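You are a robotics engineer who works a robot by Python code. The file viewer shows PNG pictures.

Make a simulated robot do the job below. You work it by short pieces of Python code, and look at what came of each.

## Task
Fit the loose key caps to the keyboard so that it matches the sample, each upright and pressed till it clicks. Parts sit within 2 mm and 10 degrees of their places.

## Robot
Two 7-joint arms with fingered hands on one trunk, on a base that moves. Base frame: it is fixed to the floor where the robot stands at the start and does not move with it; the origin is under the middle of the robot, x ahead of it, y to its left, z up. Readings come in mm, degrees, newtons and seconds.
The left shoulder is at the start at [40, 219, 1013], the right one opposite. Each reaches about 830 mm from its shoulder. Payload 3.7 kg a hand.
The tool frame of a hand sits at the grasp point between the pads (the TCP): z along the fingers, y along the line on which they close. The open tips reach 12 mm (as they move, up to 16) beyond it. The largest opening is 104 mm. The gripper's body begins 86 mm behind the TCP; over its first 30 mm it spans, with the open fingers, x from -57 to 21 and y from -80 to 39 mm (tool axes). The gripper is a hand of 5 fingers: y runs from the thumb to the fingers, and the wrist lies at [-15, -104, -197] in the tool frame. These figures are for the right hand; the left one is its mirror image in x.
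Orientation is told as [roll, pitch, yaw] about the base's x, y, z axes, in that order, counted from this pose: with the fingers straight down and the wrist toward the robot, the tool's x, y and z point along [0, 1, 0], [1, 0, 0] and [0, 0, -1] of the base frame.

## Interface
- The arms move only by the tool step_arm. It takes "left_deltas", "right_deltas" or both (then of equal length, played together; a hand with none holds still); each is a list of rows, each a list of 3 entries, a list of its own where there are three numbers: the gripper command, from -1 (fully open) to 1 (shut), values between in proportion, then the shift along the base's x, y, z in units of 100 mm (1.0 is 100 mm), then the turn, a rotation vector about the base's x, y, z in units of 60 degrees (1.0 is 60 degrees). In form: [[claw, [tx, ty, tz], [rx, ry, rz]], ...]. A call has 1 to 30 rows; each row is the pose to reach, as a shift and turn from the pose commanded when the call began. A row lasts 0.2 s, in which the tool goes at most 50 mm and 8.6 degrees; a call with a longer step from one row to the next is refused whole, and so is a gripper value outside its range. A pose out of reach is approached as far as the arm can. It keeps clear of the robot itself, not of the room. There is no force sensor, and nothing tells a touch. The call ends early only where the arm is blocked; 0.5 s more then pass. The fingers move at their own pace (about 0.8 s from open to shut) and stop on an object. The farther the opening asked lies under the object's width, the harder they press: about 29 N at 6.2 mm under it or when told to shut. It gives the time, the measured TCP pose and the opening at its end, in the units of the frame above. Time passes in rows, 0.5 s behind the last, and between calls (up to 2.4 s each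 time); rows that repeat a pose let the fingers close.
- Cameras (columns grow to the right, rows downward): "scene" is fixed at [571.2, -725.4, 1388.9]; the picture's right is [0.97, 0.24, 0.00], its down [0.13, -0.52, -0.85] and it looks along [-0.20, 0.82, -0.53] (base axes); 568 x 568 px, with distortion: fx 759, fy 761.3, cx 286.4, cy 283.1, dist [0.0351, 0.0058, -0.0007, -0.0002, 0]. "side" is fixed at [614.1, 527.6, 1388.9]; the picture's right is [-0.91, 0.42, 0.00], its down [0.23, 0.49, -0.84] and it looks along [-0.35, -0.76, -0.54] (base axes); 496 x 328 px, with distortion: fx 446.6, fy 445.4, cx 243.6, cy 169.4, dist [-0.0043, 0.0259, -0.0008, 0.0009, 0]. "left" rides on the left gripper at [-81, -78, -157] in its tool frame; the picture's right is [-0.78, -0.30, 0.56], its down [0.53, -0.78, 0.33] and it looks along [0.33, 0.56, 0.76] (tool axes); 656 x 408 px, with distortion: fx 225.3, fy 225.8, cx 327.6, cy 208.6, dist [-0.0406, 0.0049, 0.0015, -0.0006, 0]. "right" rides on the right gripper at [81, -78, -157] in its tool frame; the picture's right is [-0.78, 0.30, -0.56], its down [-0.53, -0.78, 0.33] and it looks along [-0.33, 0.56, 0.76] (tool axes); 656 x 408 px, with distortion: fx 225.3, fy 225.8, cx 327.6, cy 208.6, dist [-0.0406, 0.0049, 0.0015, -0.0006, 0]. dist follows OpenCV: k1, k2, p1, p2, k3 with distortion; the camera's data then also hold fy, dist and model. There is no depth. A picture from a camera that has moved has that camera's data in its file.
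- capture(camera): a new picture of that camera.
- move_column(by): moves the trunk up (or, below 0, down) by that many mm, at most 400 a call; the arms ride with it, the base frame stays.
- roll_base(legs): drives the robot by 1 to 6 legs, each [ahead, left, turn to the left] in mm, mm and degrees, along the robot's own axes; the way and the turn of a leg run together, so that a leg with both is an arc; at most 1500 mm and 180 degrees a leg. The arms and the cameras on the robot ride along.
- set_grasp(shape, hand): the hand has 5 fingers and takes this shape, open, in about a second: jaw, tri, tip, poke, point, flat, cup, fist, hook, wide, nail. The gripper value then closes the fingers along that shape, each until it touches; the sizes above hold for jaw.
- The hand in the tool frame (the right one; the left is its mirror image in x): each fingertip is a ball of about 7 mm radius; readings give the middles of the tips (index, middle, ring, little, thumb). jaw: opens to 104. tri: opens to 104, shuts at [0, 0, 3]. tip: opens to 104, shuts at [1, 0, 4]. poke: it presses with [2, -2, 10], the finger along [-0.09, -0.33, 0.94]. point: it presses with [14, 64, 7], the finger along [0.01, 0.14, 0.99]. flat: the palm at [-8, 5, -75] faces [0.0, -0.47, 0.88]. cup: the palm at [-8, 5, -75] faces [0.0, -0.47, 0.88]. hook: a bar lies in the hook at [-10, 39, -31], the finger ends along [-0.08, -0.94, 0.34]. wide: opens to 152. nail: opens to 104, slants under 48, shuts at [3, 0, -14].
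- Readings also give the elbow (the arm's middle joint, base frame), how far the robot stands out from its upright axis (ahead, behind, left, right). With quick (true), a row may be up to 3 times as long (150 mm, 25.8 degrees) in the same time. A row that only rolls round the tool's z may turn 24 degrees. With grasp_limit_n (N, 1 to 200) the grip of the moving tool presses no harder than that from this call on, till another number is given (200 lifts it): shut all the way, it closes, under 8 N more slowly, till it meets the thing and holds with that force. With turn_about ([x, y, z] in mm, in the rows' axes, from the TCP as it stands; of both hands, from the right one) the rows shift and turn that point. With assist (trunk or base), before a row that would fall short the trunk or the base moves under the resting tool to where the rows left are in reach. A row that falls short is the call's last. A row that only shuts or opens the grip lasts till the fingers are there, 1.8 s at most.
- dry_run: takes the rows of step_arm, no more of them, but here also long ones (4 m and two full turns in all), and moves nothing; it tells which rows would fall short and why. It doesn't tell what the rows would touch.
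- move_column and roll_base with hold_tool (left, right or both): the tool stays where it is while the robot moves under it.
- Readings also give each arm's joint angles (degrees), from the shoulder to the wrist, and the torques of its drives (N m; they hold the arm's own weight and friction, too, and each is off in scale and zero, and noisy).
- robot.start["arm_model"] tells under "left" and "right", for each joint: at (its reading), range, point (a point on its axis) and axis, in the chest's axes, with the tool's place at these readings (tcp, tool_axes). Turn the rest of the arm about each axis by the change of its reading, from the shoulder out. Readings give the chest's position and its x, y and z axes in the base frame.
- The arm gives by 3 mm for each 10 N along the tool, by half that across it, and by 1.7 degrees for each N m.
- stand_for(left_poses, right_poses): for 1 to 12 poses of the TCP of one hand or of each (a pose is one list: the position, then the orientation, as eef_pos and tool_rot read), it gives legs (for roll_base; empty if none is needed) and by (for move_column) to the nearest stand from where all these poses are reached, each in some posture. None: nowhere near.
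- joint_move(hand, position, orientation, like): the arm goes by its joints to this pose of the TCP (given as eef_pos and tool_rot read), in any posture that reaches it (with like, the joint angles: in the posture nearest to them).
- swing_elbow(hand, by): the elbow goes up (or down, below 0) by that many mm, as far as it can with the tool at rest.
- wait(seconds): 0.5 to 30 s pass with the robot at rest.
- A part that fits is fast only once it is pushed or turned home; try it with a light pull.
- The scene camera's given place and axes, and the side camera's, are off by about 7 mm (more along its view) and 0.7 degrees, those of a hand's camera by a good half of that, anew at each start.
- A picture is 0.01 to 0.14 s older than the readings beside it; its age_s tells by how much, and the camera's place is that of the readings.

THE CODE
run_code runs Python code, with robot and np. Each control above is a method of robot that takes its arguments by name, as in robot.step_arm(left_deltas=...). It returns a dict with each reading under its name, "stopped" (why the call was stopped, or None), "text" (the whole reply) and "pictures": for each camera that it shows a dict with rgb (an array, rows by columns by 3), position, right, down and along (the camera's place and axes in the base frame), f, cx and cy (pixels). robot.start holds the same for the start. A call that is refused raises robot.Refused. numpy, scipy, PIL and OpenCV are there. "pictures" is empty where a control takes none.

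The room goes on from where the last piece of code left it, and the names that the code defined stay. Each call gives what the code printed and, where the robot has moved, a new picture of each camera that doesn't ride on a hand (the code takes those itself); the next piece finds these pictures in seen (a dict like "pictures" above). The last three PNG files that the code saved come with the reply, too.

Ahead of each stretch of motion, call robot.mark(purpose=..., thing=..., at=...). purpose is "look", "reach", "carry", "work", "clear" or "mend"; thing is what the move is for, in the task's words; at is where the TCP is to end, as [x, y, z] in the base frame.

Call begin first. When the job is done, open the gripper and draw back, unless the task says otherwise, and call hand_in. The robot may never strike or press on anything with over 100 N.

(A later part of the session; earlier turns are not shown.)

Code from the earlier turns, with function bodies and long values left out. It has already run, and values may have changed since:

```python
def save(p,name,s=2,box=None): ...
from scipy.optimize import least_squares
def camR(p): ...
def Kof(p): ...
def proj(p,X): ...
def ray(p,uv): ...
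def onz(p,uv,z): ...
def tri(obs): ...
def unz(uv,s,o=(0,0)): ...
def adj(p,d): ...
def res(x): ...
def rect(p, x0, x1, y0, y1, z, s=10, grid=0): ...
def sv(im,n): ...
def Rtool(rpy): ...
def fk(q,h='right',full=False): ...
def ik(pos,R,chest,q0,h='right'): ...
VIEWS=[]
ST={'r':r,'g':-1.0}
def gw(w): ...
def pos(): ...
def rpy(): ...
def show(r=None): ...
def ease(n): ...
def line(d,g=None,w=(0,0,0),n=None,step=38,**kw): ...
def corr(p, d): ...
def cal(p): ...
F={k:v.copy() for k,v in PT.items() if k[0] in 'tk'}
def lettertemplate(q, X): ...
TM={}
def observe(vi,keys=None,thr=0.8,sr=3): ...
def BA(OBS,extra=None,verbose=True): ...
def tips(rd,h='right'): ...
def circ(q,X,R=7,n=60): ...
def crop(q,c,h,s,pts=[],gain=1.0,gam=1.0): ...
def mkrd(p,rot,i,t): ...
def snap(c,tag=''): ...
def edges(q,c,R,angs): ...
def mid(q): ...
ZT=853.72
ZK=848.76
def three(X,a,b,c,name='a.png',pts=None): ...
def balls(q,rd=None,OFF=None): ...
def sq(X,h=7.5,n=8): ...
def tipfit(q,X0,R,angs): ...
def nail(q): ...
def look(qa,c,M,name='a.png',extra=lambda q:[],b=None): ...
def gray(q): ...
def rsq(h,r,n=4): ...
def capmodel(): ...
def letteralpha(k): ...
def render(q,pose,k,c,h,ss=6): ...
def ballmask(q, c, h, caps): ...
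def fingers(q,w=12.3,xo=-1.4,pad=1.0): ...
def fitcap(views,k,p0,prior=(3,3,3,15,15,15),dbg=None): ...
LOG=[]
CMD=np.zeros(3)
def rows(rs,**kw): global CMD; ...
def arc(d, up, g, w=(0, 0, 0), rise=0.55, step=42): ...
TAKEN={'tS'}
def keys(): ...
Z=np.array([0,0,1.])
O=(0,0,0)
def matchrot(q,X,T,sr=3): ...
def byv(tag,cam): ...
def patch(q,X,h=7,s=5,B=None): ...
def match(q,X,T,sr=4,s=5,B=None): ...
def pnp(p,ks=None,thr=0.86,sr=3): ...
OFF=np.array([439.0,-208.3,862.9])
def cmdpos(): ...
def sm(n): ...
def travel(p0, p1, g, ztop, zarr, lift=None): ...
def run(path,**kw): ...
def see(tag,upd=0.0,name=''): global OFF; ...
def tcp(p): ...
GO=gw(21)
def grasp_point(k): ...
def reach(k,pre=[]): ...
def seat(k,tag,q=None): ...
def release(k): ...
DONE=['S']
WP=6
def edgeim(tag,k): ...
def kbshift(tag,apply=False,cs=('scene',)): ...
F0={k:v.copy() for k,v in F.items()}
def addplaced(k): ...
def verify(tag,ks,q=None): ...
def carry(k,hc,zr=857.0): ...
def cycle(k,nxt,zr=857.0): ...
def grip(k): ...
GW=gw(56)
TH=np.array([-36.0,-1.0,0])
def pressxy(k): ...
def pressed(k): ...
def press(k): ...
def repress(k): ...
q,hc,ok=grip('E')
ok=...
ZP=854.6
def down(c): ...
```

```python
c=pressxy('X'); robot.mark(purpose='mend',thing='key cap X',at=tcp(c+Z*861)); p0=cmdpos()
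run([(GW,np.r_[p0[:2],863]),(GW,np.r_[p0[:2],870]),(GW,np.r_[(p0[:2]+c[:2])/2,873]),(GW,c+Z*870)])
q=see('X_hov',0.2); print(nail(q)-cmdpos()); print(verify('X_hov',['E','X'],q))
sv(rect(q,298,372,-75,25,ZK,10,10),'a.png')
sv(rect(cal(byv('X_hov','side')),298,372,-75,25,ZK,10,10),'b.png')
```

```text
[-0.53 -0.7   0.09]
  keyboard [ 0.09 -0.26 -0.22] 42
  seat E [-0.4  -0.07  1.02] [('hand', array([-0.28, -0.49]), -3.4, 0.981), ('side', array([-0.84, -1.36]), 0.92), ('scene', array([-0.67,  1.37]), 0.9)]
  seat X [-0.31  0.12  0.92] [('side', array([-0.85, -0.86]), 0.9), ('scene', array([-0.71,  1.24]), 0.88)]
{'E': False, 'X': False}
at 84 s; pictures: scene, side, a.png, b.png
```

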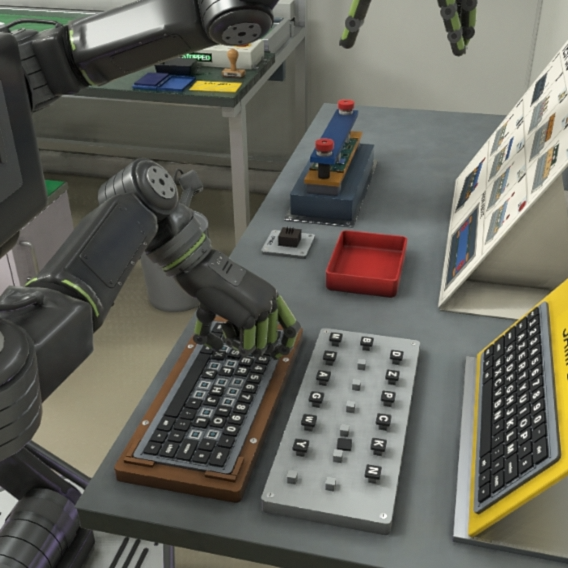

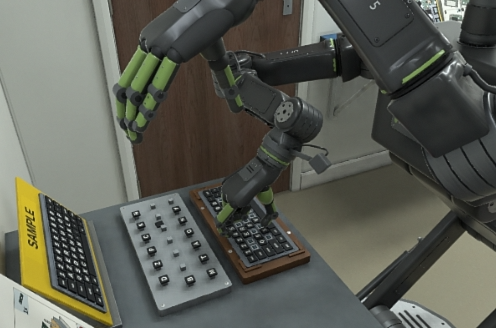

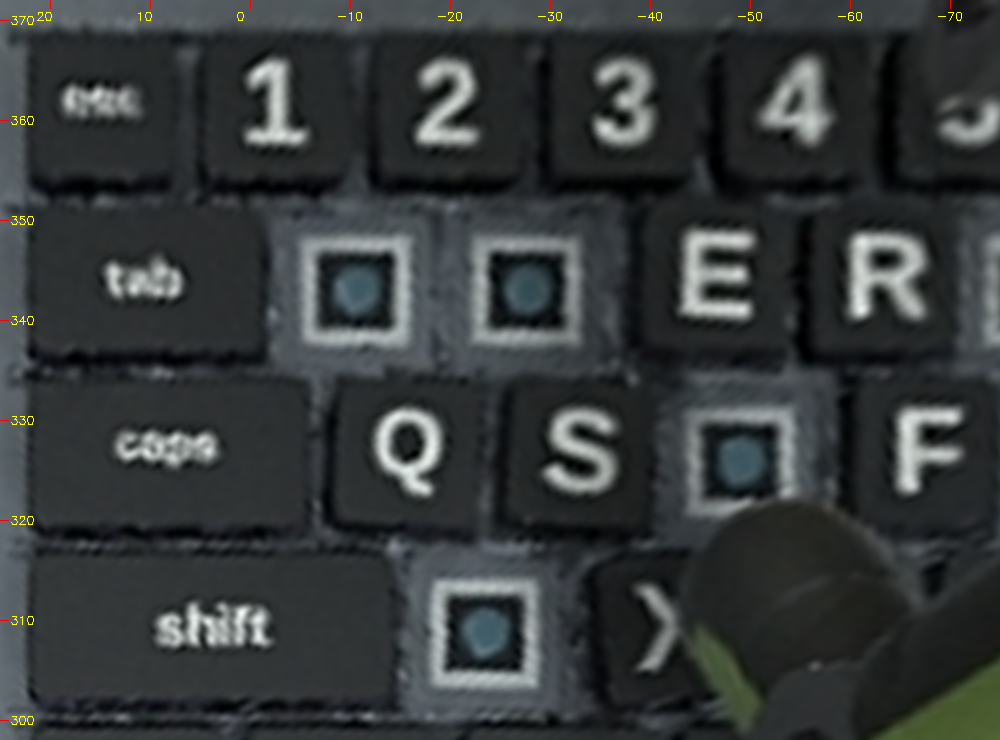

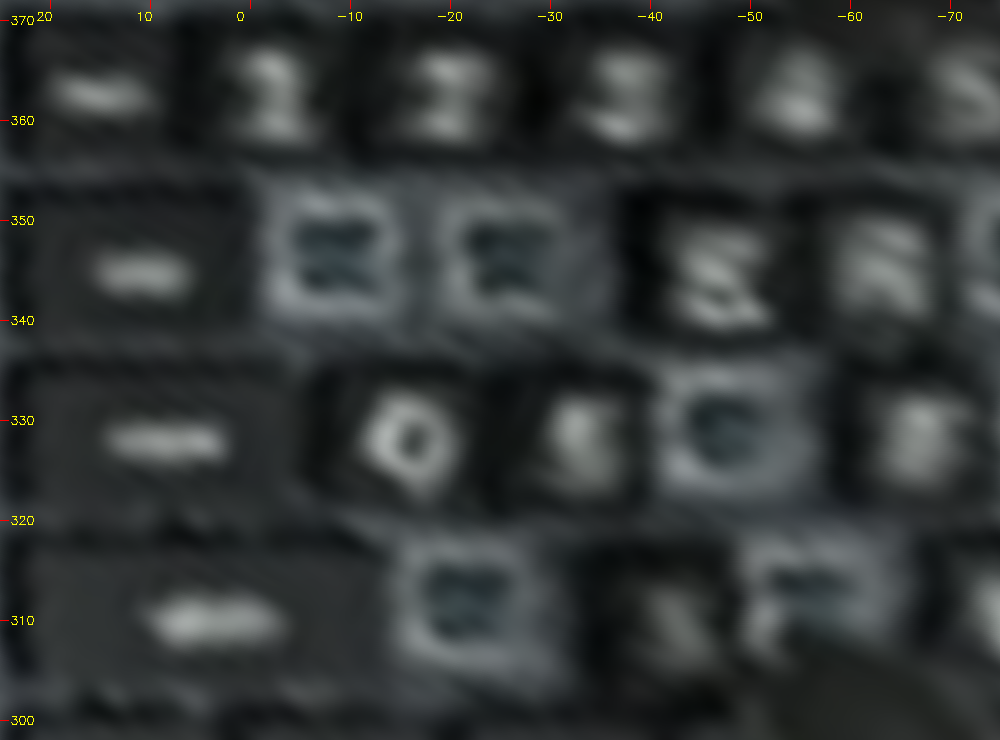

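```python
def jac(qj):
    p,R=fk(qj); return np.array([(fk(qj+e)[0]-fk(qj-e)[0])/(2*np.radians(0.1))/1000 for e in np.eye(7)*0.1])
def force(t,t0):
    a=t['rd']; b=t0['rd']; J=jac(np.array(a['right_joint angles'])); dt=np.array(a['right_joint torques'])-b['right_joint torques']
    w=np.array([1,1,1,1,2,2,2.]); return np.linalg.lstsq(J*w[:,None],-dt*w,rcond=None)[0]
R_=[v for v in VIEWS if v['cam']=='right']
for i,v in enumerate(R_):
    if '_p' in v['tag'] and v['tag']!='H_press2':
        k=v['tag'][0]; print(v['tag'],force(v,byv(k+'_rel','right')),v['rd']['right_tool_rot'],v['rd']['time_s'])
K0=np.r_[F['kE'][:2],ZK]
sc_v=cal(byv('X_hov','scene')); sd_v=cal(byv('X_hov','side'))
print(fitcap([(q,17,[],1)],'tE',np.r_[K0+[0,0,1],0,0,-3],prior=(3,3,.2,10,10,10),dbg='b.png'),K0)
for k in 'SQ': print(k,matchrot(q,np.r_[F['k'+k][:2],ZK],TM['t'+k]),F['k'+k])
qq=pnp(byv('J_rel','right')); print('H',matchrot(qq,np.r_[F['kH'][:2],ZK],TM['tH']),F['kH'])
sv(crop(q,proj(q,K0+[-10,10,0])[0],45,12,gam=0.55),'a.png')
```

```text
S_p1 [-1.11  0.13  2.  ] [0.1, 0.1, 0.0] 25.5
S_p2 [-0.66 -0.21  5.16] [0.3, -0.1, 0.0] 26.2
S_p3 [-1.6  -0.68 10.58] [0.4, -0.2, 0.0] 27.7
Q_press [-0.3  -0.03  3.54] [0.1, 0.1, 0.0] 37.0
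H_press [ 0.58 -0.28  5.28] [0.1, -0.1, 0.0] 47.4
H_press3 [0.98 0.83 8.79] [0.3, -0.3, 0.0] 48.1
Q_press2 [-1.66 -0.19  9.73] [0.4, -0.2, 0.0] 50.6
J_press [1.41 1.59 6.89] [0.1, -0.2, 0.0] 60.4
X_press [-0.18 -0.49 12.96] [0.4, -0.4, 0.0] 70.4
J_press [ 0.95 -1.59  9.  ] [0.1, -0.3, -0.2] 72.9
E_press [-0.19 -0.02 -0.51] [0.0, 0.1, 0.0] 82.0
E_press [-2.34 -0.65 10.39] [0.2, 0.3, 0.0] 83.0
(array([344.24, -46.38, 849.65,  -0.35,   0.32,  -3.04]), np.float64(4.100297880195012)) [344.96 -46.34 848.76]
S (array([326.98, -33.13, 848.76]), -3.7, 0.964) [327.49 -33.3  845.64]
Q (array([326.85, -15.74, 848.76]), -2.9, 0.983) [327.51 -15.87 845.63]
H (array([ 327.6 , -102.79,  848.76]), 3.1, 0.986) [ 327.49 -102.99  845.69]
at 84 s; pictures: b.png, a.png
```

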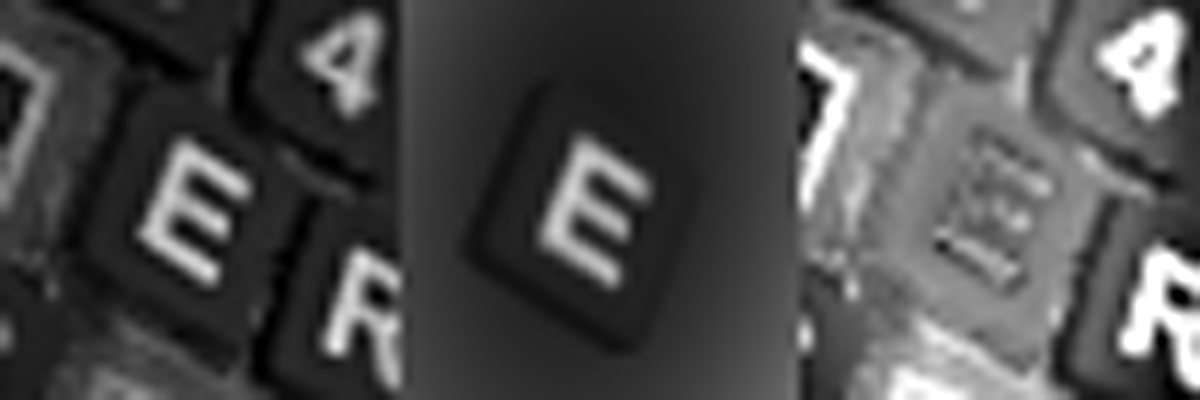

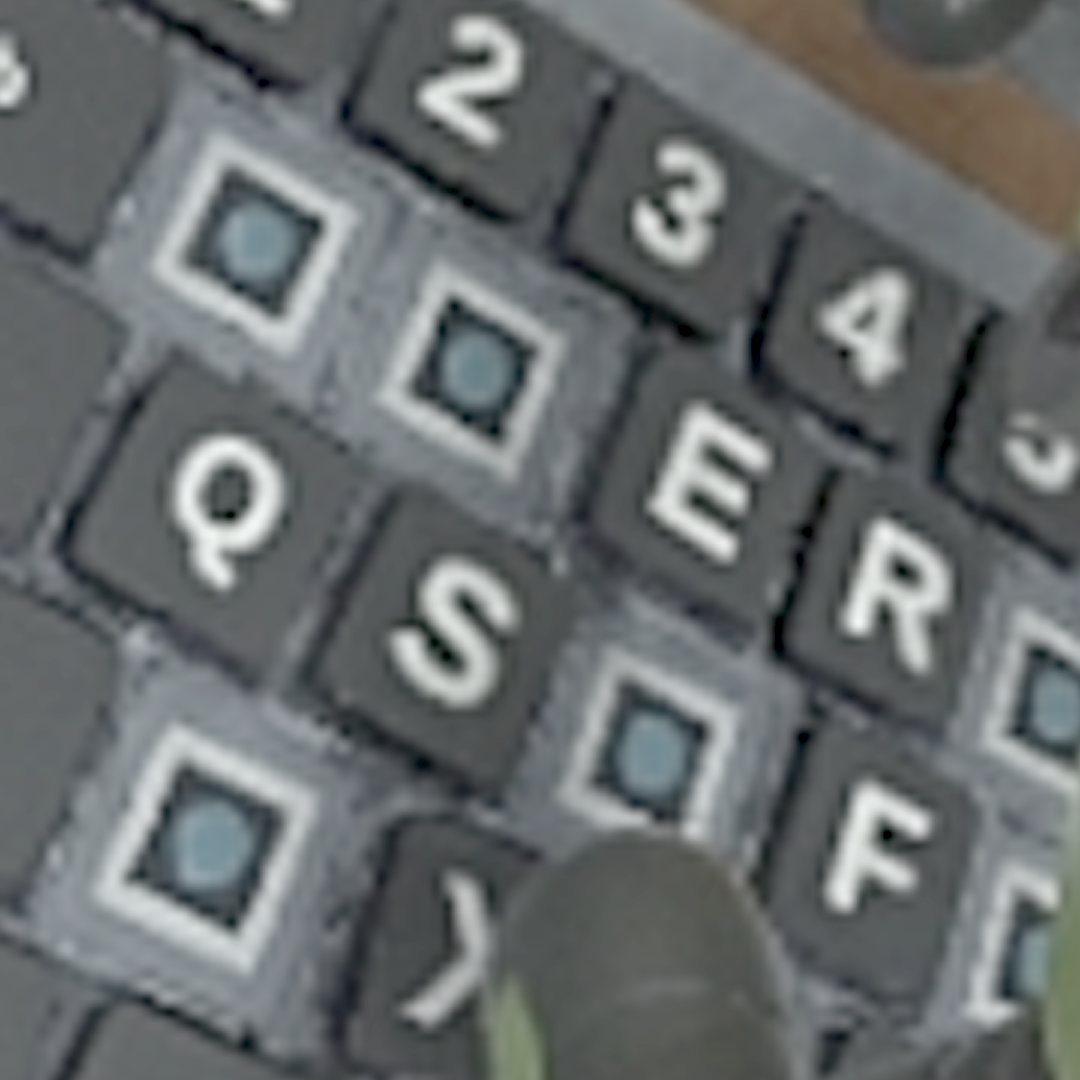

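```python
def pnpk(p): return pnp(p,[k for k in keys() if k[0] in 'kcl'])
qk=pnpk(byv('X_hov','right'))
for k in 'SQE': X,an,s_=matchrot(qk,np.r_[F['k'+k][:2],ZK],TM['t'+k]); print(k,(X-F['k'+k])[:2],an)
print(nail(qk)-nail(q))
run(down(pressxy('X'))); q=pressed('X')
sv(np.hstack([edgeim(t,'X') for t in ('X_rel','X_hov','X_press')]),'a.png')
```

```text
S [0.05 0.09] -3.7
Q [-0.07  0.03] -2.0
E [ 0.27 -0.61] -2.5
[ 0.6  -0.13 -0.05]
X press: give [-0.48  0.55  5.35] z 859.95 w 55.3 [0.1, 34.6, -8.4] [0.3, -35.0, -9.3] thumb [ 0.01 -0.07  7.54] t 85.5 stop None
at 85 s; pictures: scene, side, p.png, a.png
```

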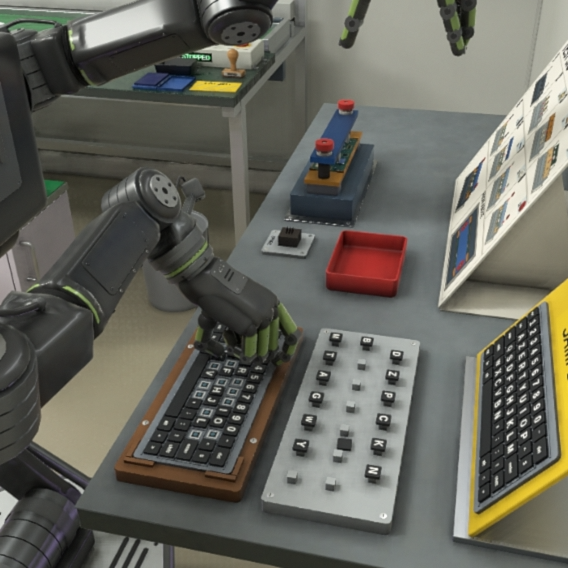

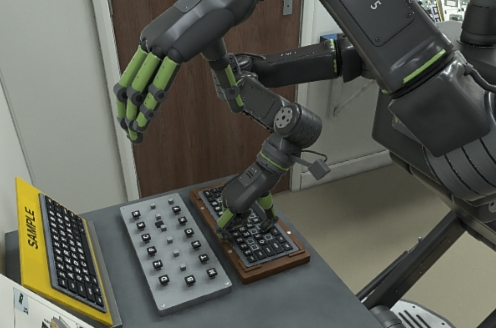

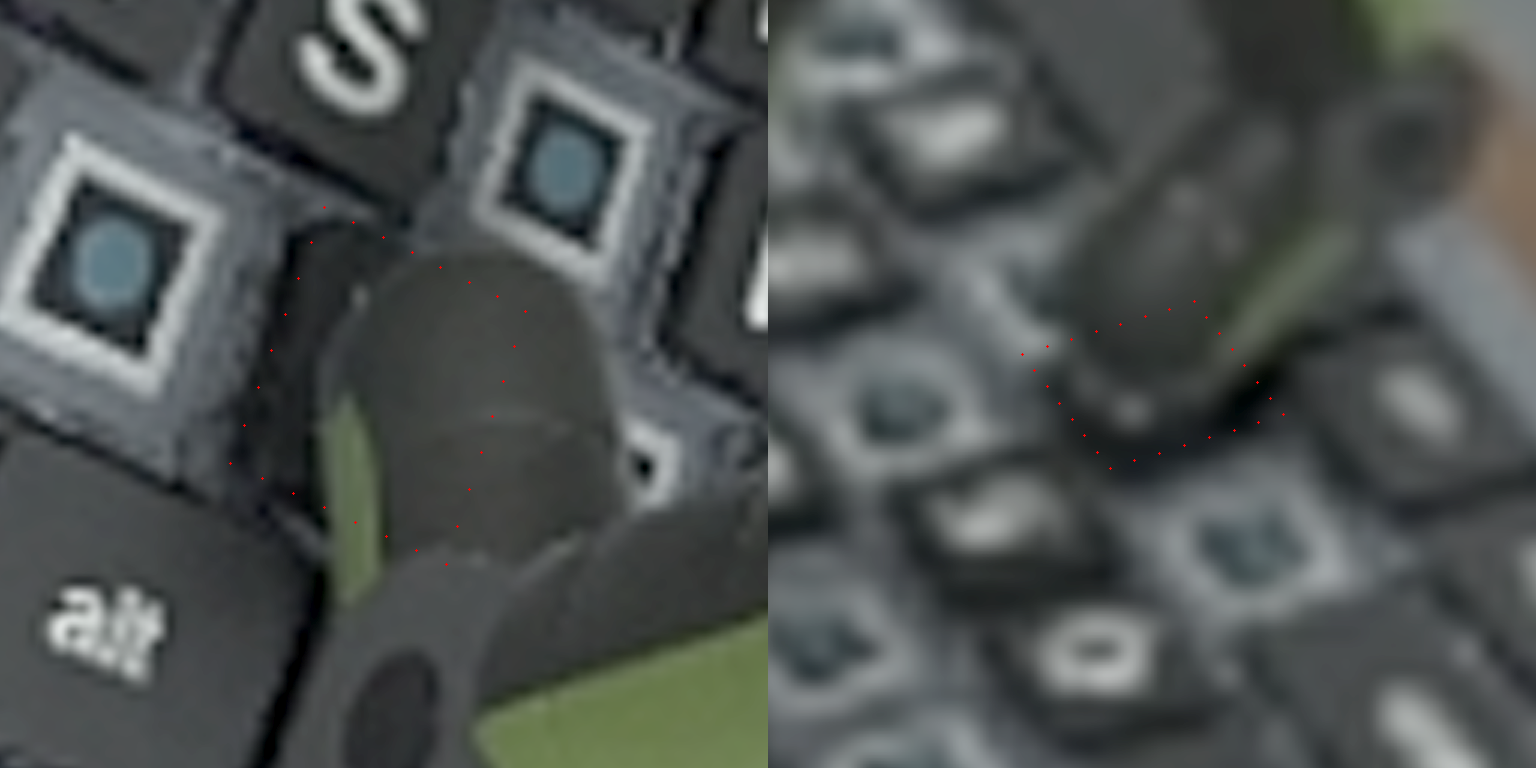

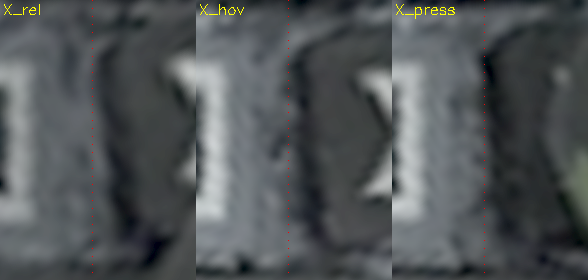

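```python
def see(tag,upd=0.0,name=''):
    global OFF
    p=snap('right',tag); q=pnpk(p) if cmdpos()[0]<400 else pnp(p,[k for k in keys() if k[0] in 'tm'])
    if q['n']<9: q=pnp(p)
    e=nail(q)-cmdpos(); LOG.append((CMD.copy(),nail(q),name or tag))
    if upd and q['n']>=8: OFF=OFF+upd*e
    return q
def repress(k):
    c=pressxy(k); robot.mark(purpose='mend',thing='key cap '+k,at=tcp(c+Z*860))
    p0=cmdpos(); n=int(max(2,np.ceil(np.linalg.norm((c-p0)[:2])/30)+1))
    run([(GW,np.r_[p0[:2],862]),(GW,np.r_[p0[:2],869])]+[(GW,np.r_[p0[:2]+(c-p0)[:2]*s_,873 if s_<1 else 869]) for s_ in sm(n)]+down(c)); return pressed(k)
q=repress('E')
sv(np.hstack([edgeim(t,'E') for t in ('E_rel','X_hov','E_press')]),'a.png')
print(verify('E_press',['X']))
```

```text
E press: give [-0.26  1.05  5.41] z 860.01 w 55.3 [0.1, 34.6, -8.4] [-1.1, -34.5, -10.4] thumb [ 0.71 -0.98  8.63] t 87.6 stop None
  keyboard [ 0.21 -0.32 -0.2 ] 40
  seat X [-0.17  0.09 -0.24] [('side', array([-0.05,  0.34]), 0.91), ('scene', array([-0.03, -0.22]), 0.87)]
{'X': True}
at 88 s; pictures: scene, side, p.png, a.png
```

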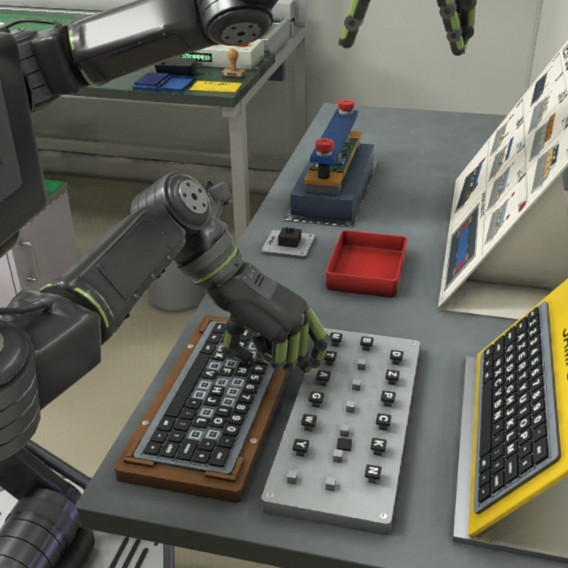

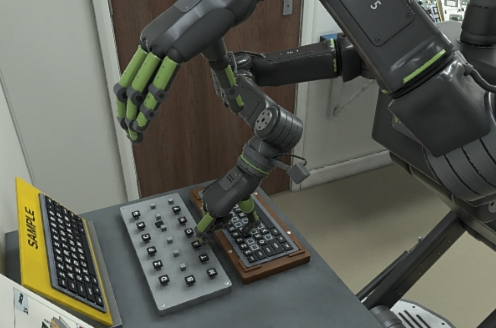

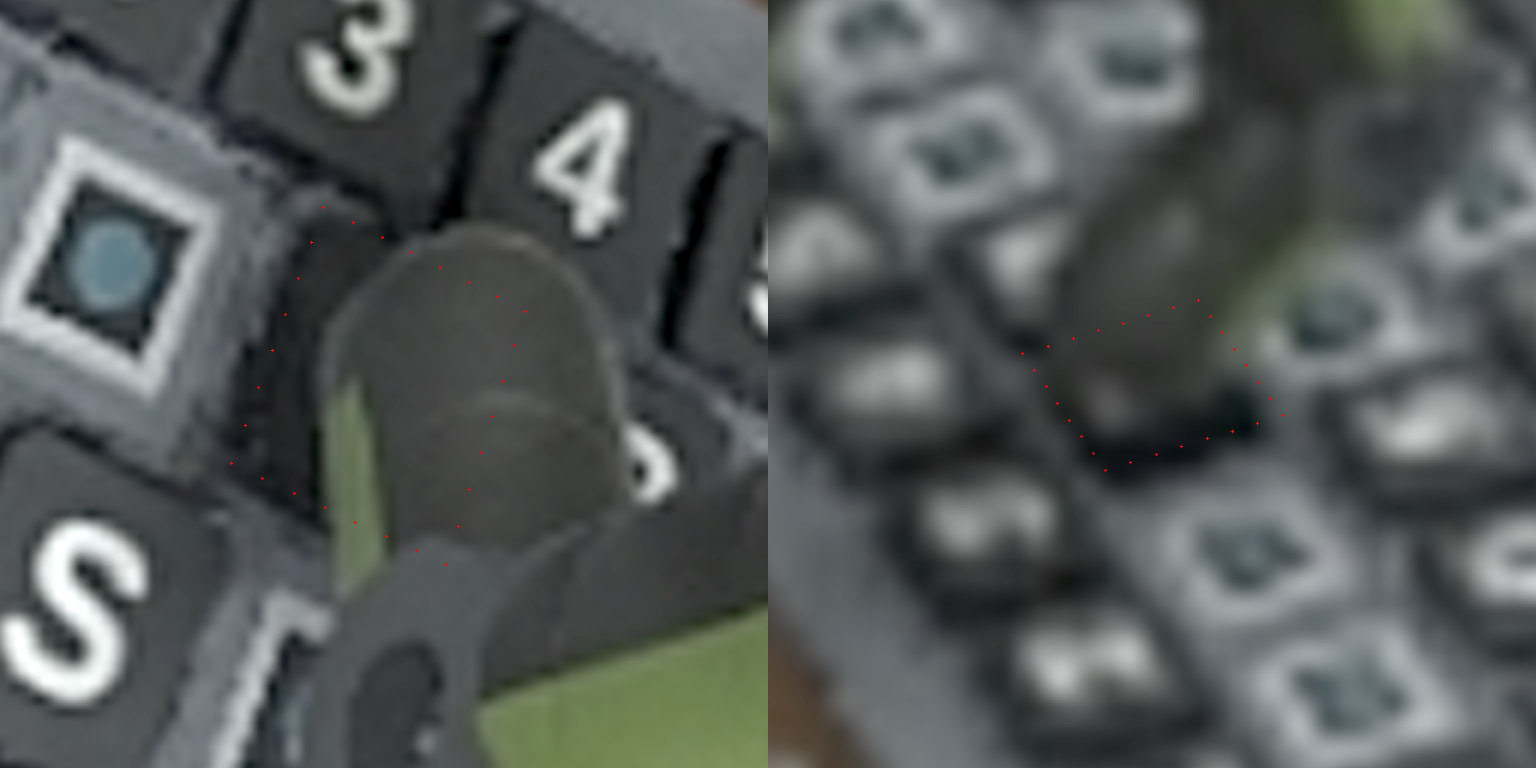

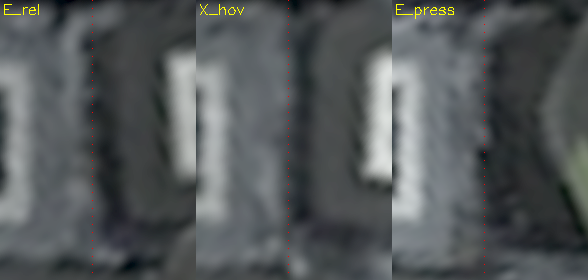

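```python
def runy(path,**kw):
    c=cmdpos(); out=[]
    for e in path:
        g,p=e[:2]; y=e[2] if len(e)>2 else 0; a=np.radians(y)
        out.append((g,p-c+np.array([-35.2*(1-np.cos(a)),35.2*np.sin(a),0]),(0,0,y)))
    return rows(out,**kw)
def release(k):
    robot.mark(purpose='carry',thing='key cap '+k,at=tcp(cmdpos()))
    rows([(GO,O,O)]); q=see(k+'_rel'); c=snap('side',k+'_rel'); snap('scene',k+'_rel')
    d,an,info=seat(k,k+'_rel',q); print(k,'released:',d,info); ST['yaw']=an
    K0=np.r_[F['k'+k][:2],ZK]; look(q,c,K0,'r.png',extra=lambda q:[proj(q,sq(K0))])
    h=info[0] if info and info[0][0]=='hand' else None
    return q,(h is not None and np.abs(h[1]-[0.55,-0.55]).max()<0.9 and abs(an)<7.9)
def press(k):
    c=pressxy(k); p0=cmdpos(); robot.mark(purpose='work',thing='key cap '+k,at=tcp(c+Z*860))
    d=c-np.r_[p0[:2],0]; b=np.r_[p0[:2],0]; y=ST['yaw']; y=float(np.clip(1.7*y,-10,10)) if abs(y)>3 else 0
    dn=[(GW,c+Z*864.5,y),(GW,c+Z*861,y),(GW,c+Z*858.5,0.65*y),(GW,c+Z*856.3,0.3*y),(GW,c+Z*ZP,0)] if y else down(c)
    runy([(GO,b+Z*863),(GW,b+0.35*d+Z*872,0.3*y),(GW,b+0.8*d+Z*874,0.7*y),(GW,c+Z*870,y)]+dn,grasp_limit_n=20)
    q=pressed(k); return nail(q)[2]<860.42
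GT=gw(23)
def reach(k,pre=None):
    tg=grasp_point(k); robot.mark(purpose='reach',thing='key cap '+k,at=tcp(tg)); p0=cmdpos()
    path=[(GW,np.r_[p0[:2],863]),(GT,np.r_[p0[:2],872])]+travel(np.r_[p0[:2],872],tg,GT,873,866)
    run(path)
    q=see(k+'_at',0.3); X,an,s_=matchrot(q,F['t'+k],TM['t'+k]); e=nail(q)-tg
    print(k,'at: n',q['n'],q['rms'],'err',e,'cap moved',None if X is None else (X-F['t'+k])[:2],an,s_,'w',ST['r']['right_width'],'stop',ST['r']['stopped'])
    ok=X is not None and s_>0.85 and np.abs(X-F['t'+k]).max()<1 and ST['r']['stopped'] is None
    if ok and (abs(e[0])>1.5 or abs(e[1])>1.3 or abs(e[2])>0.9):
        rows([(GT,-0.8*e,O)]); q=see(k+'_at'); print(' corrected',nail(q)-tg)
    return q,ok
def cycle(k,nxt,zr=856.2):
    q,hc,ok=grip(k)
    if not ok: print('GRIP?'); return False
    q,ok=carry(k,hc,zr)
    if not ok: print('CARRY?'); return False
    q,ok=release(k)
    if not ok: print('LANDING?'); return False
    if not press(k): print('NO CLICK?'); return False
    if nxt is None: return True
    q,ok=reach(nxt); v=verify(nxt+'_at',[k]); print('  home:',v)
    return ok and v[k] is not False
q,ok=reach('B'); v=verify('B_at',['E']); print(ok,v)
if ok and v['E']: print(cycle('B','M'))
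```

```text
B at: n 36 0.06 err [-0.53  0.26 -0.24] cap moved [ 0.03 -0.04] -0.1 0.971 w 22.4 stop None
  keyboard [ 0.13 -0.26 -0.2 ] 49
  seat E [ 0.19 -0.19  0.06] [('side', array([ 0.14, -0.26]), 0.93), ('scene', array([ 0.17, -0.12]), 0.9)]
True {'E': True}
B grip: w 10.1 hc [-1.55 -0.19 -3.78] rot [ 1.24 -4.27  1.77] fit 0.97
B low: n 22 0.047 err [ 0.33 -0.83 -0.58] slip [ 0.44 -0.54  0.  ] yaw 4.4 w 9.7 stop None
B released: [ 0.02 -0.15  1.32] [('hand', array([ 0.73, -0.94]), 3.5, 0.956), ('side', array([-0.73, -1.54]), 0.88)]
B press: give [0.46 1.34 5.49] z 860.09 w 54.8 [0.3, 35.0, -7.8] [-0.9, -36.1, -10.2] thumb [-0.21 -0.63  8.39] t 98.2 stop None
M at: n 35 0.07 err [0.39 0.74 0.02] cap moved [-0.02 -0.02] 0.4 0.961 w 22.9 stop None
  keyboard [ 0.29 -0.37 -0.01] 47
  seat B [ 0.21 -0.11  0.19] [('side', array([ 0.14, -0.31]), 0.95), ('scene', array([0.08, 0.12]), 0.93)]
  home: {'B': True}
True
at 100 s; pictures: scene, side, h.png, r.png, p.png
```

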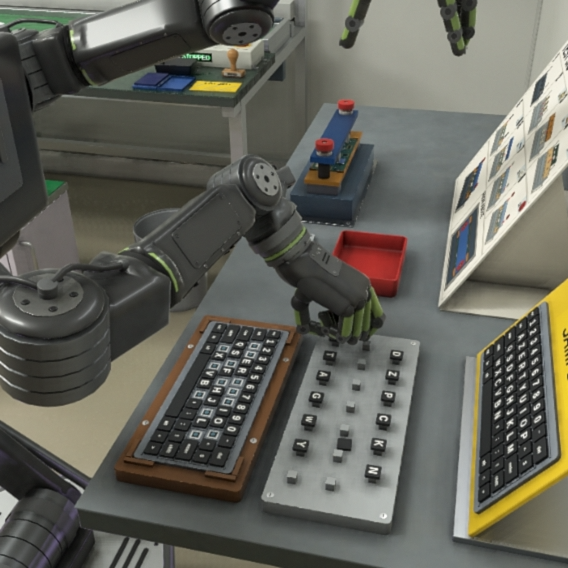

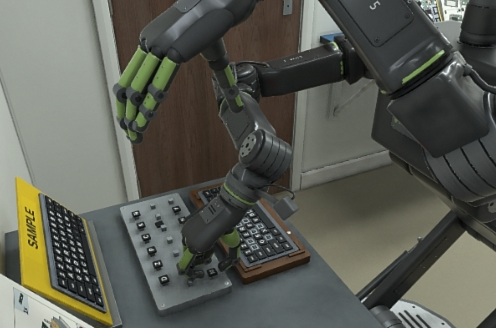

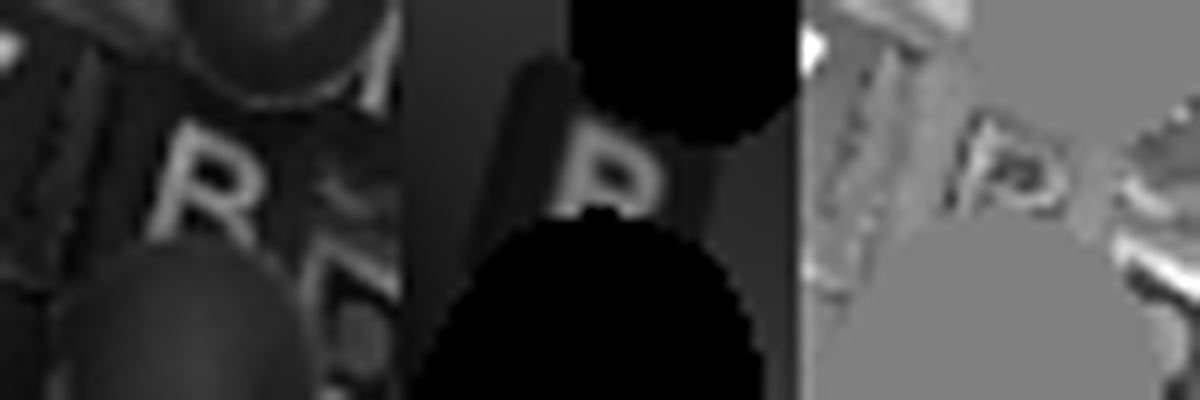

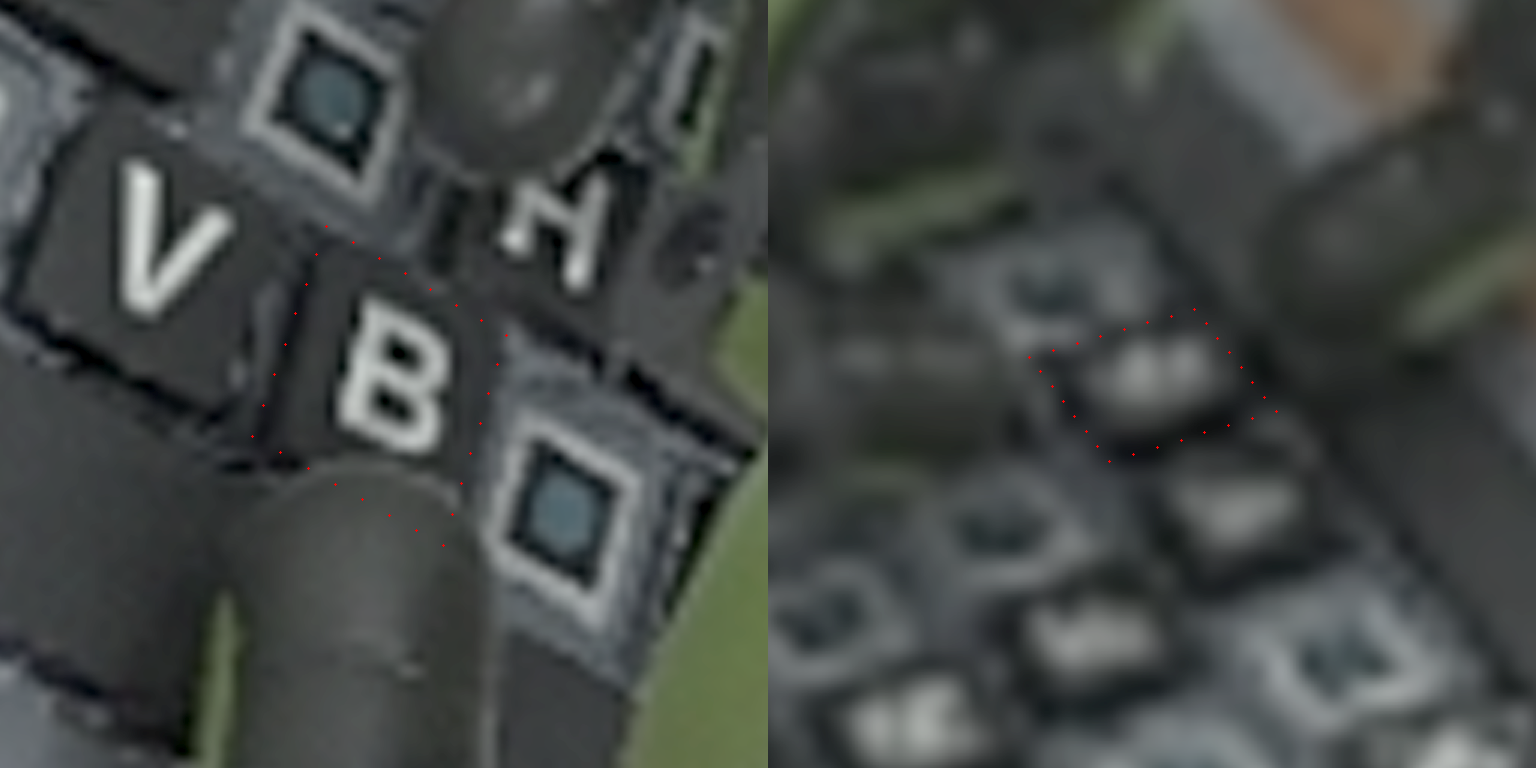

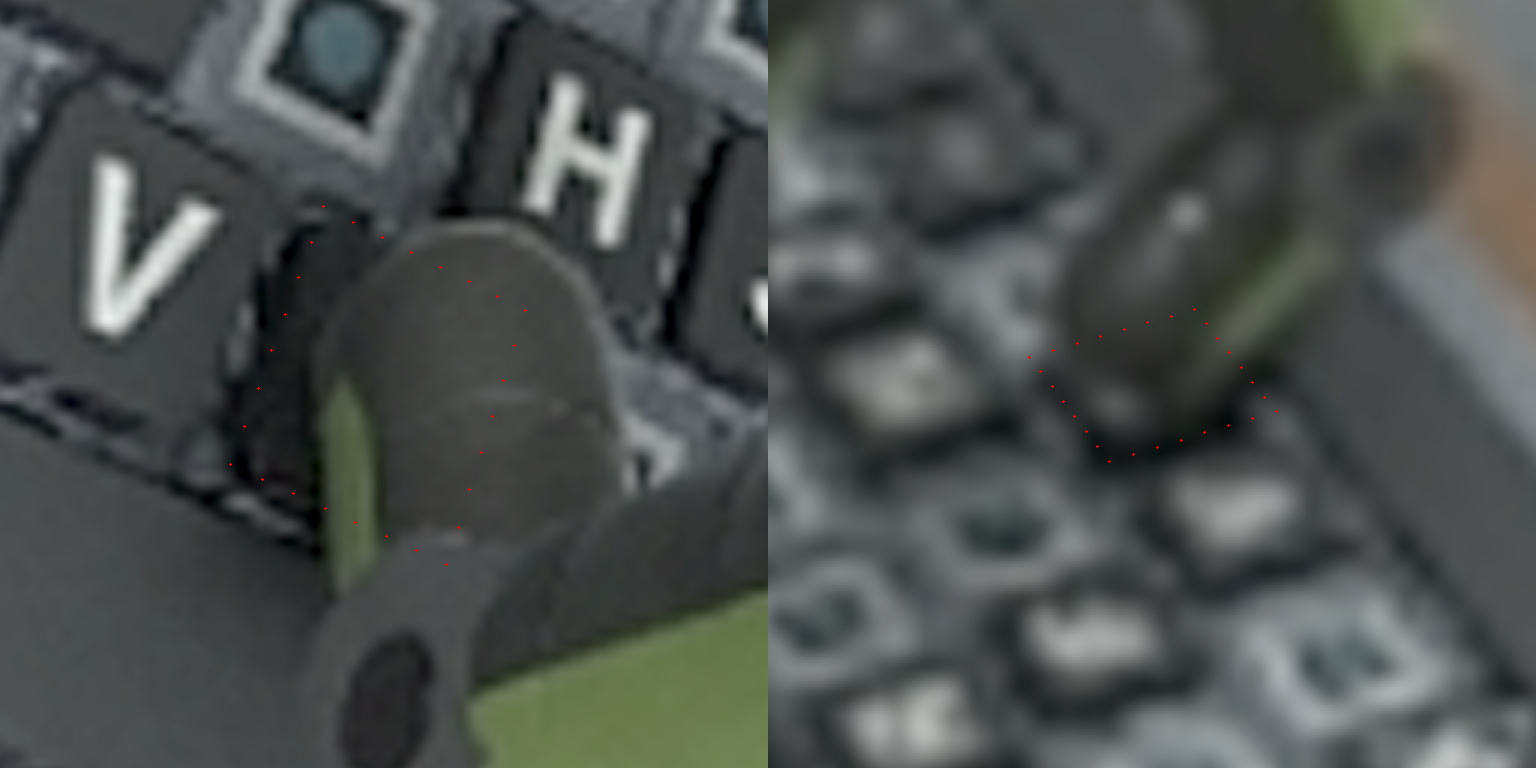

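```python
def kbshift(tag,apply=False,cs=('scene',)):
    A=[];Bv=[]
    for c in cs:
        v=cal(byv(tag,c)); gray(v); v0=cal(byv('col',c)); gray(v0)
        for k in keys():
            if k[0] in 'kcl' and TM.get(k) is not None and not (k[0]=='c' and k[1] in DONE):
                X,s_=match(v,F[k],TM[k],2)
                if X is not None and s_>0.8:
                    X0,s0=match(v0,F0[k],TM[k],2)
                    if X0 is not None and s0>0.8: A.append(F0[k][:2]); Bv.append((X-X0)[:2])
    A=np.array(A)-[327,-90]; Bv=np.array(Bv)
    s=least_squares(lambda x:np.r_[x[0]-x[2]*A[:,1]/100-Bv[:,0],x[1]+x[2]*A[:,0]/100-Bv[:,1]],np.zeros(3),loss='cauchy',f_scale=0.1)
    if apply:
        for k in F0:
            if k[0] in 'kcl': a=F0[k][:2]-[327,-90]; F[k]=F0[k]+[s.x[0]-s.x[2]*a[1]/100,s.x[1]+s.x[2]*a[0]/100,0]
    return s.x,len(A)
def landmarks():
    for k in DONE:
        if 'c'+k not in F0 and k!='U':
            F0['c'+k]=np.r_[F0['k'+k][:2],ZK]; F['c'+k]=np.r_[F['k'+k][:2],ZK]; TM['c'+k]=TM['t'+k]
landmarks()
ok=cycle('M','T')
if ok: landmarks(); ok=cycle('T','A')
print(ok)
```

```text
M grip: w 8.7 hc [-1.62 -0.71 -4.83] rot [ 2.01 -5.16  2.5 ] fit 0.95
M low: n 38 0.058 err [-0.35 -0.14 -0.32] slip [-0.31  0.24 -0.01] yaw 1.2 w 8.6 stop None
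M released: [ 0.27 -0.46  1.09] [('hand', array([ 0.71, -0.9 ]), 1.0, 0.951), ('side', array([-0.28, -2.06]), 0.94)]
M press: give [-0.12  0.76  5.56] z 860.16 w 55.3 [0.2, 34.9, -9.2] [-0.8, -34.5, -9.3] thumb [ 0.83 -1.08  7.62] t 107.8 stop None
T at: n 37 0.061 err [0.2  1.25 0.5 ] cap moved [ 0.   -0.01] 0.2 0.995 w 22.8 stop None
  keyboard [ 0.37 -0.35 -0.  ] 48
  seat M None [('scene', array([ 0.12, -0.06]), 0.96)]
  home: {'M': True}
T grip: w 9.2 hc [-0.94 -0.85 -4.49] rot [ 0.42 -1.24 -1.69] fit 0.61
T low: n 25 0.05 err [ 0.21 -0.29 -0.32] slip [ 0.3   0.32 -0.  ] yaw 3.5 w 9.0 stop None
T released: [ 0.34 -0.16  1.17] [('hand', array([ 0.97, -0.83]), 5.1, 0.985), ('side', array([-0.25, -1.37]), 0.91)]
T press: give [-0.8   0.85  6.11] z 860.71 w 55.1 [0.0, 34.7, -8.1] [-0.3, -35.8, -10.1] thumb [-1.12 -0.7   9.04] t 117.1 stop None
NO CLICK?
False
at 117 s; pictures: scene, side, h.png, r.png, p.png
```

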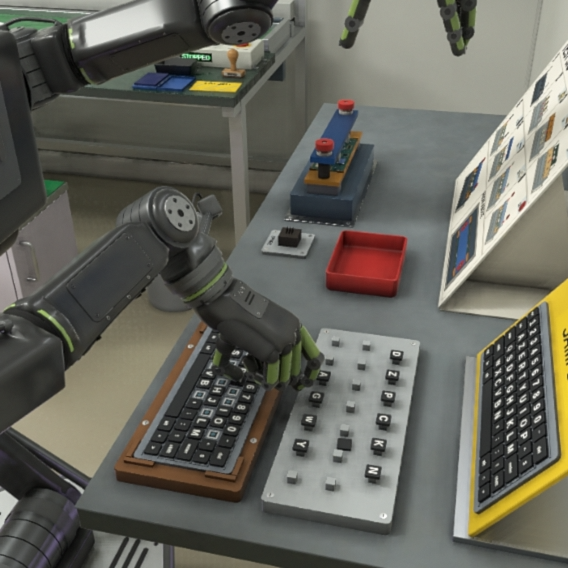

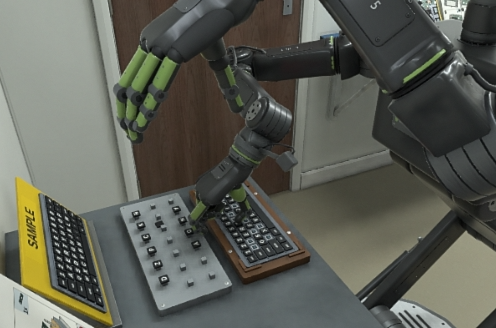

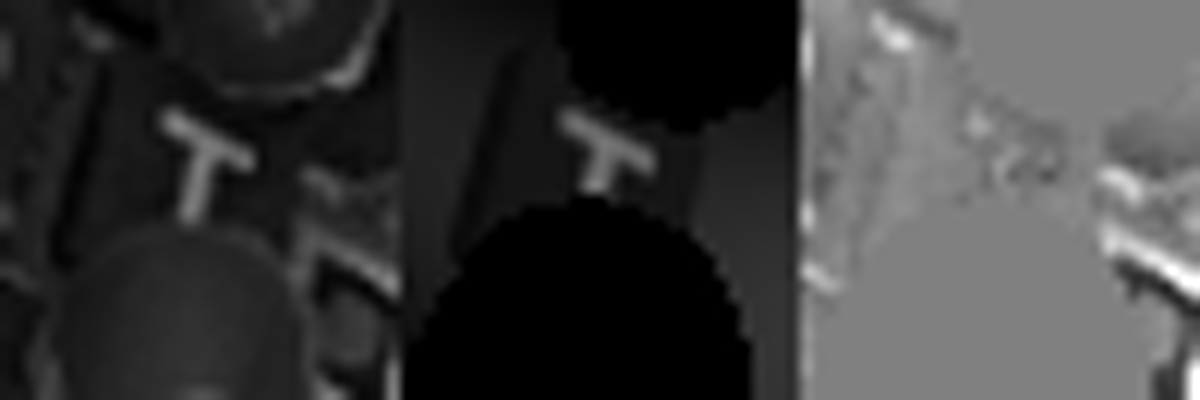

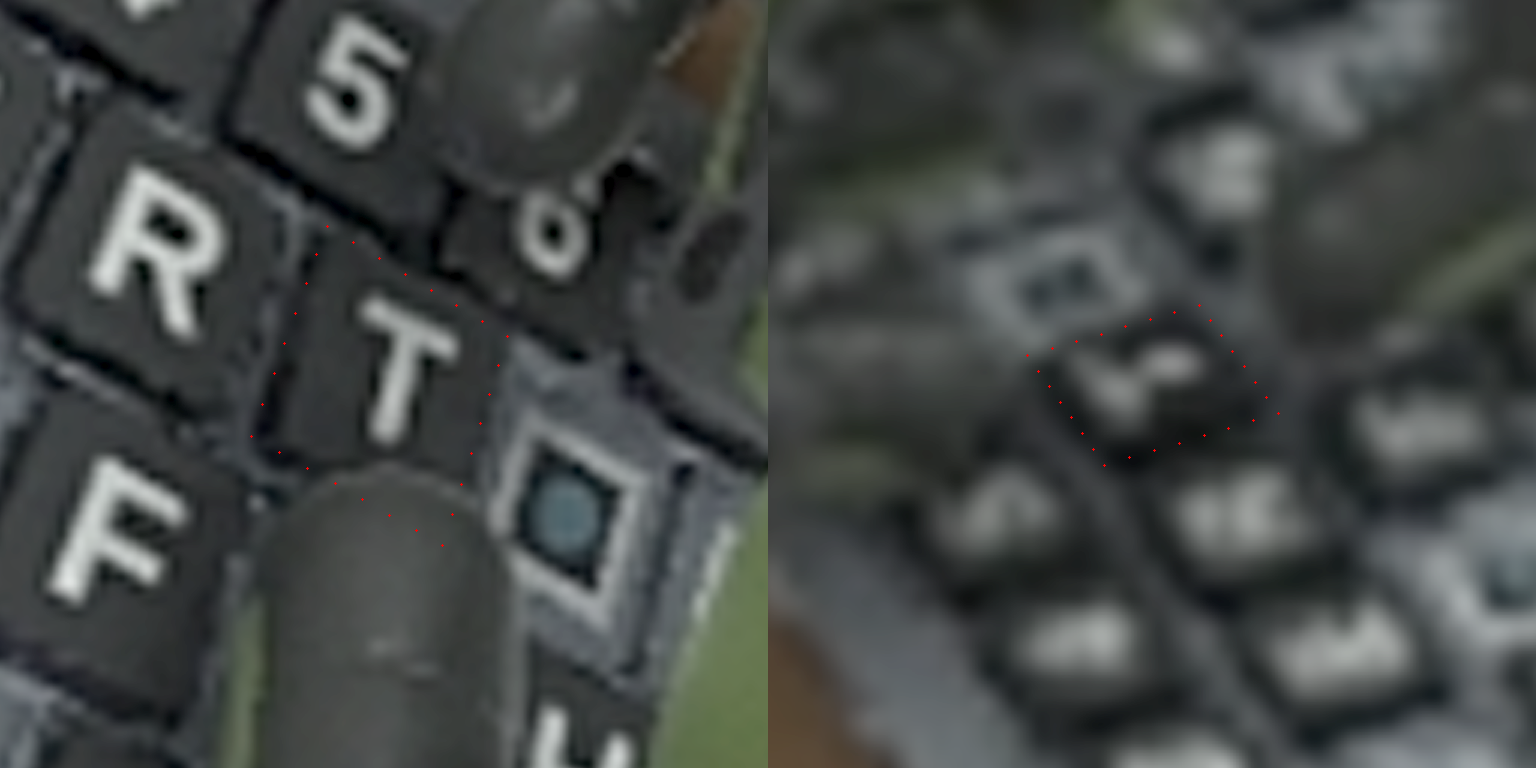

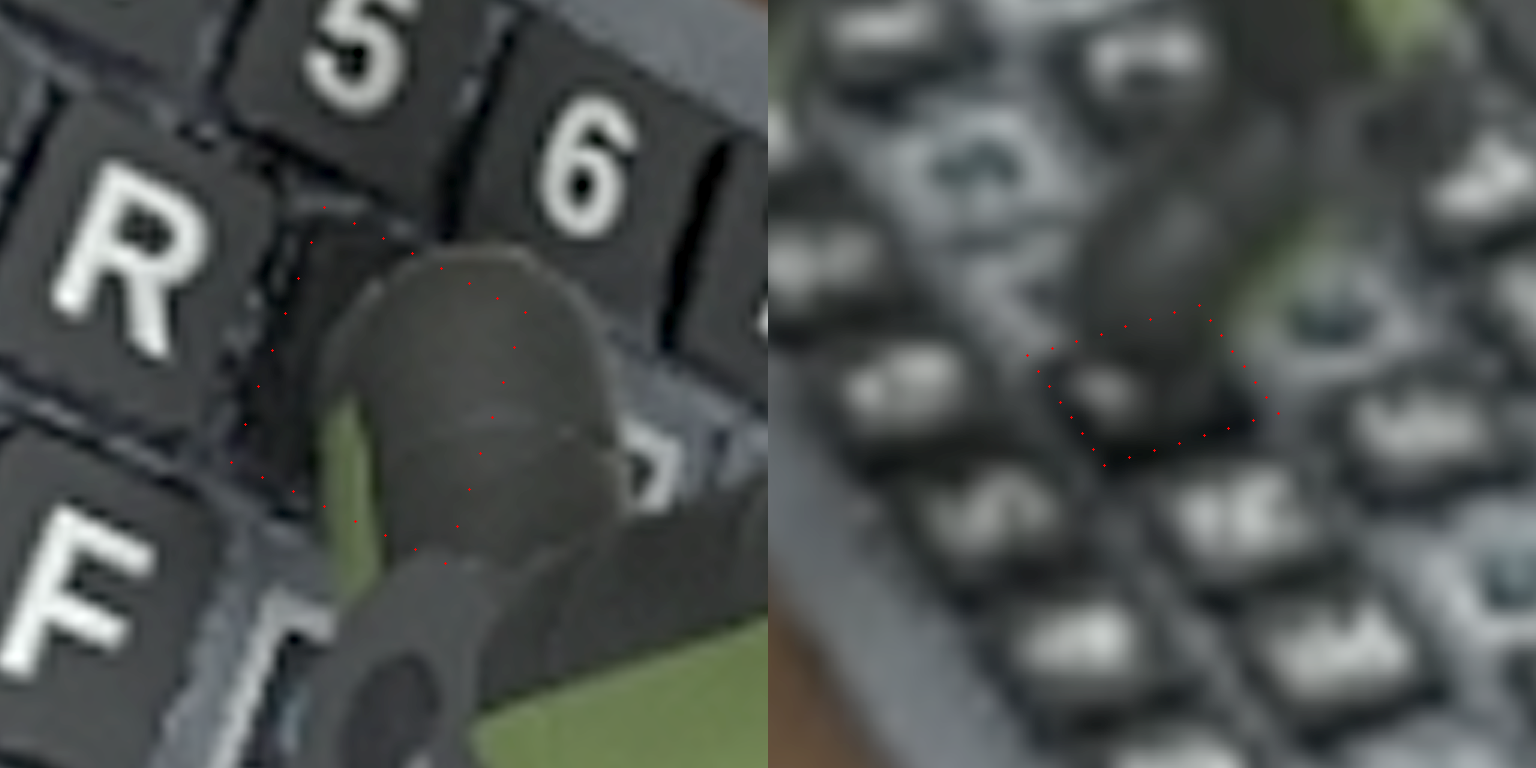

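```python
c=pressxy('T'); robot.mark(purpose='mend',thing='key cap T',at=tcp(c+Z*860))
run([(GW,c+Z*860),(GW,c+Z*866)])
q=see('T_ease'); print(nail(q)-cmdpos())
sv(np.hstack([edgeim(t,'T') for t in ('T_rel','T_press','T_ease')]),'a.png')
snap('side','T_ease'); snap('scene','T_ease'); print(kbshift('T_ease',True,('scene','side'))); q=pnpk(byv('T_ease','right')); print(seat('T','T_ease',q))
K0=np.r_[F['kT'][:2],ZK]; look(q,byv('T_ease','side'),K0,'p.png',extra=lambda q:[proj(q,sq(K0))])
qq=pnpk(byv('S_done','right')); sv(crop(qq,proj(qq,F['kQ']+[5,-5,0])[0],36,16,gam=0.7,gain=1.3),'b.png')
```

```text
[-0.61 -0.11 -0.  ]
(array([ 0.39, -0.37, -0.  ]), 30)
(None, 8.0, [('side', array([-0.35, -1.8 ]), 0.84)])
at 118 s; pictures: scene, side, a.png, p.png, b.png
```

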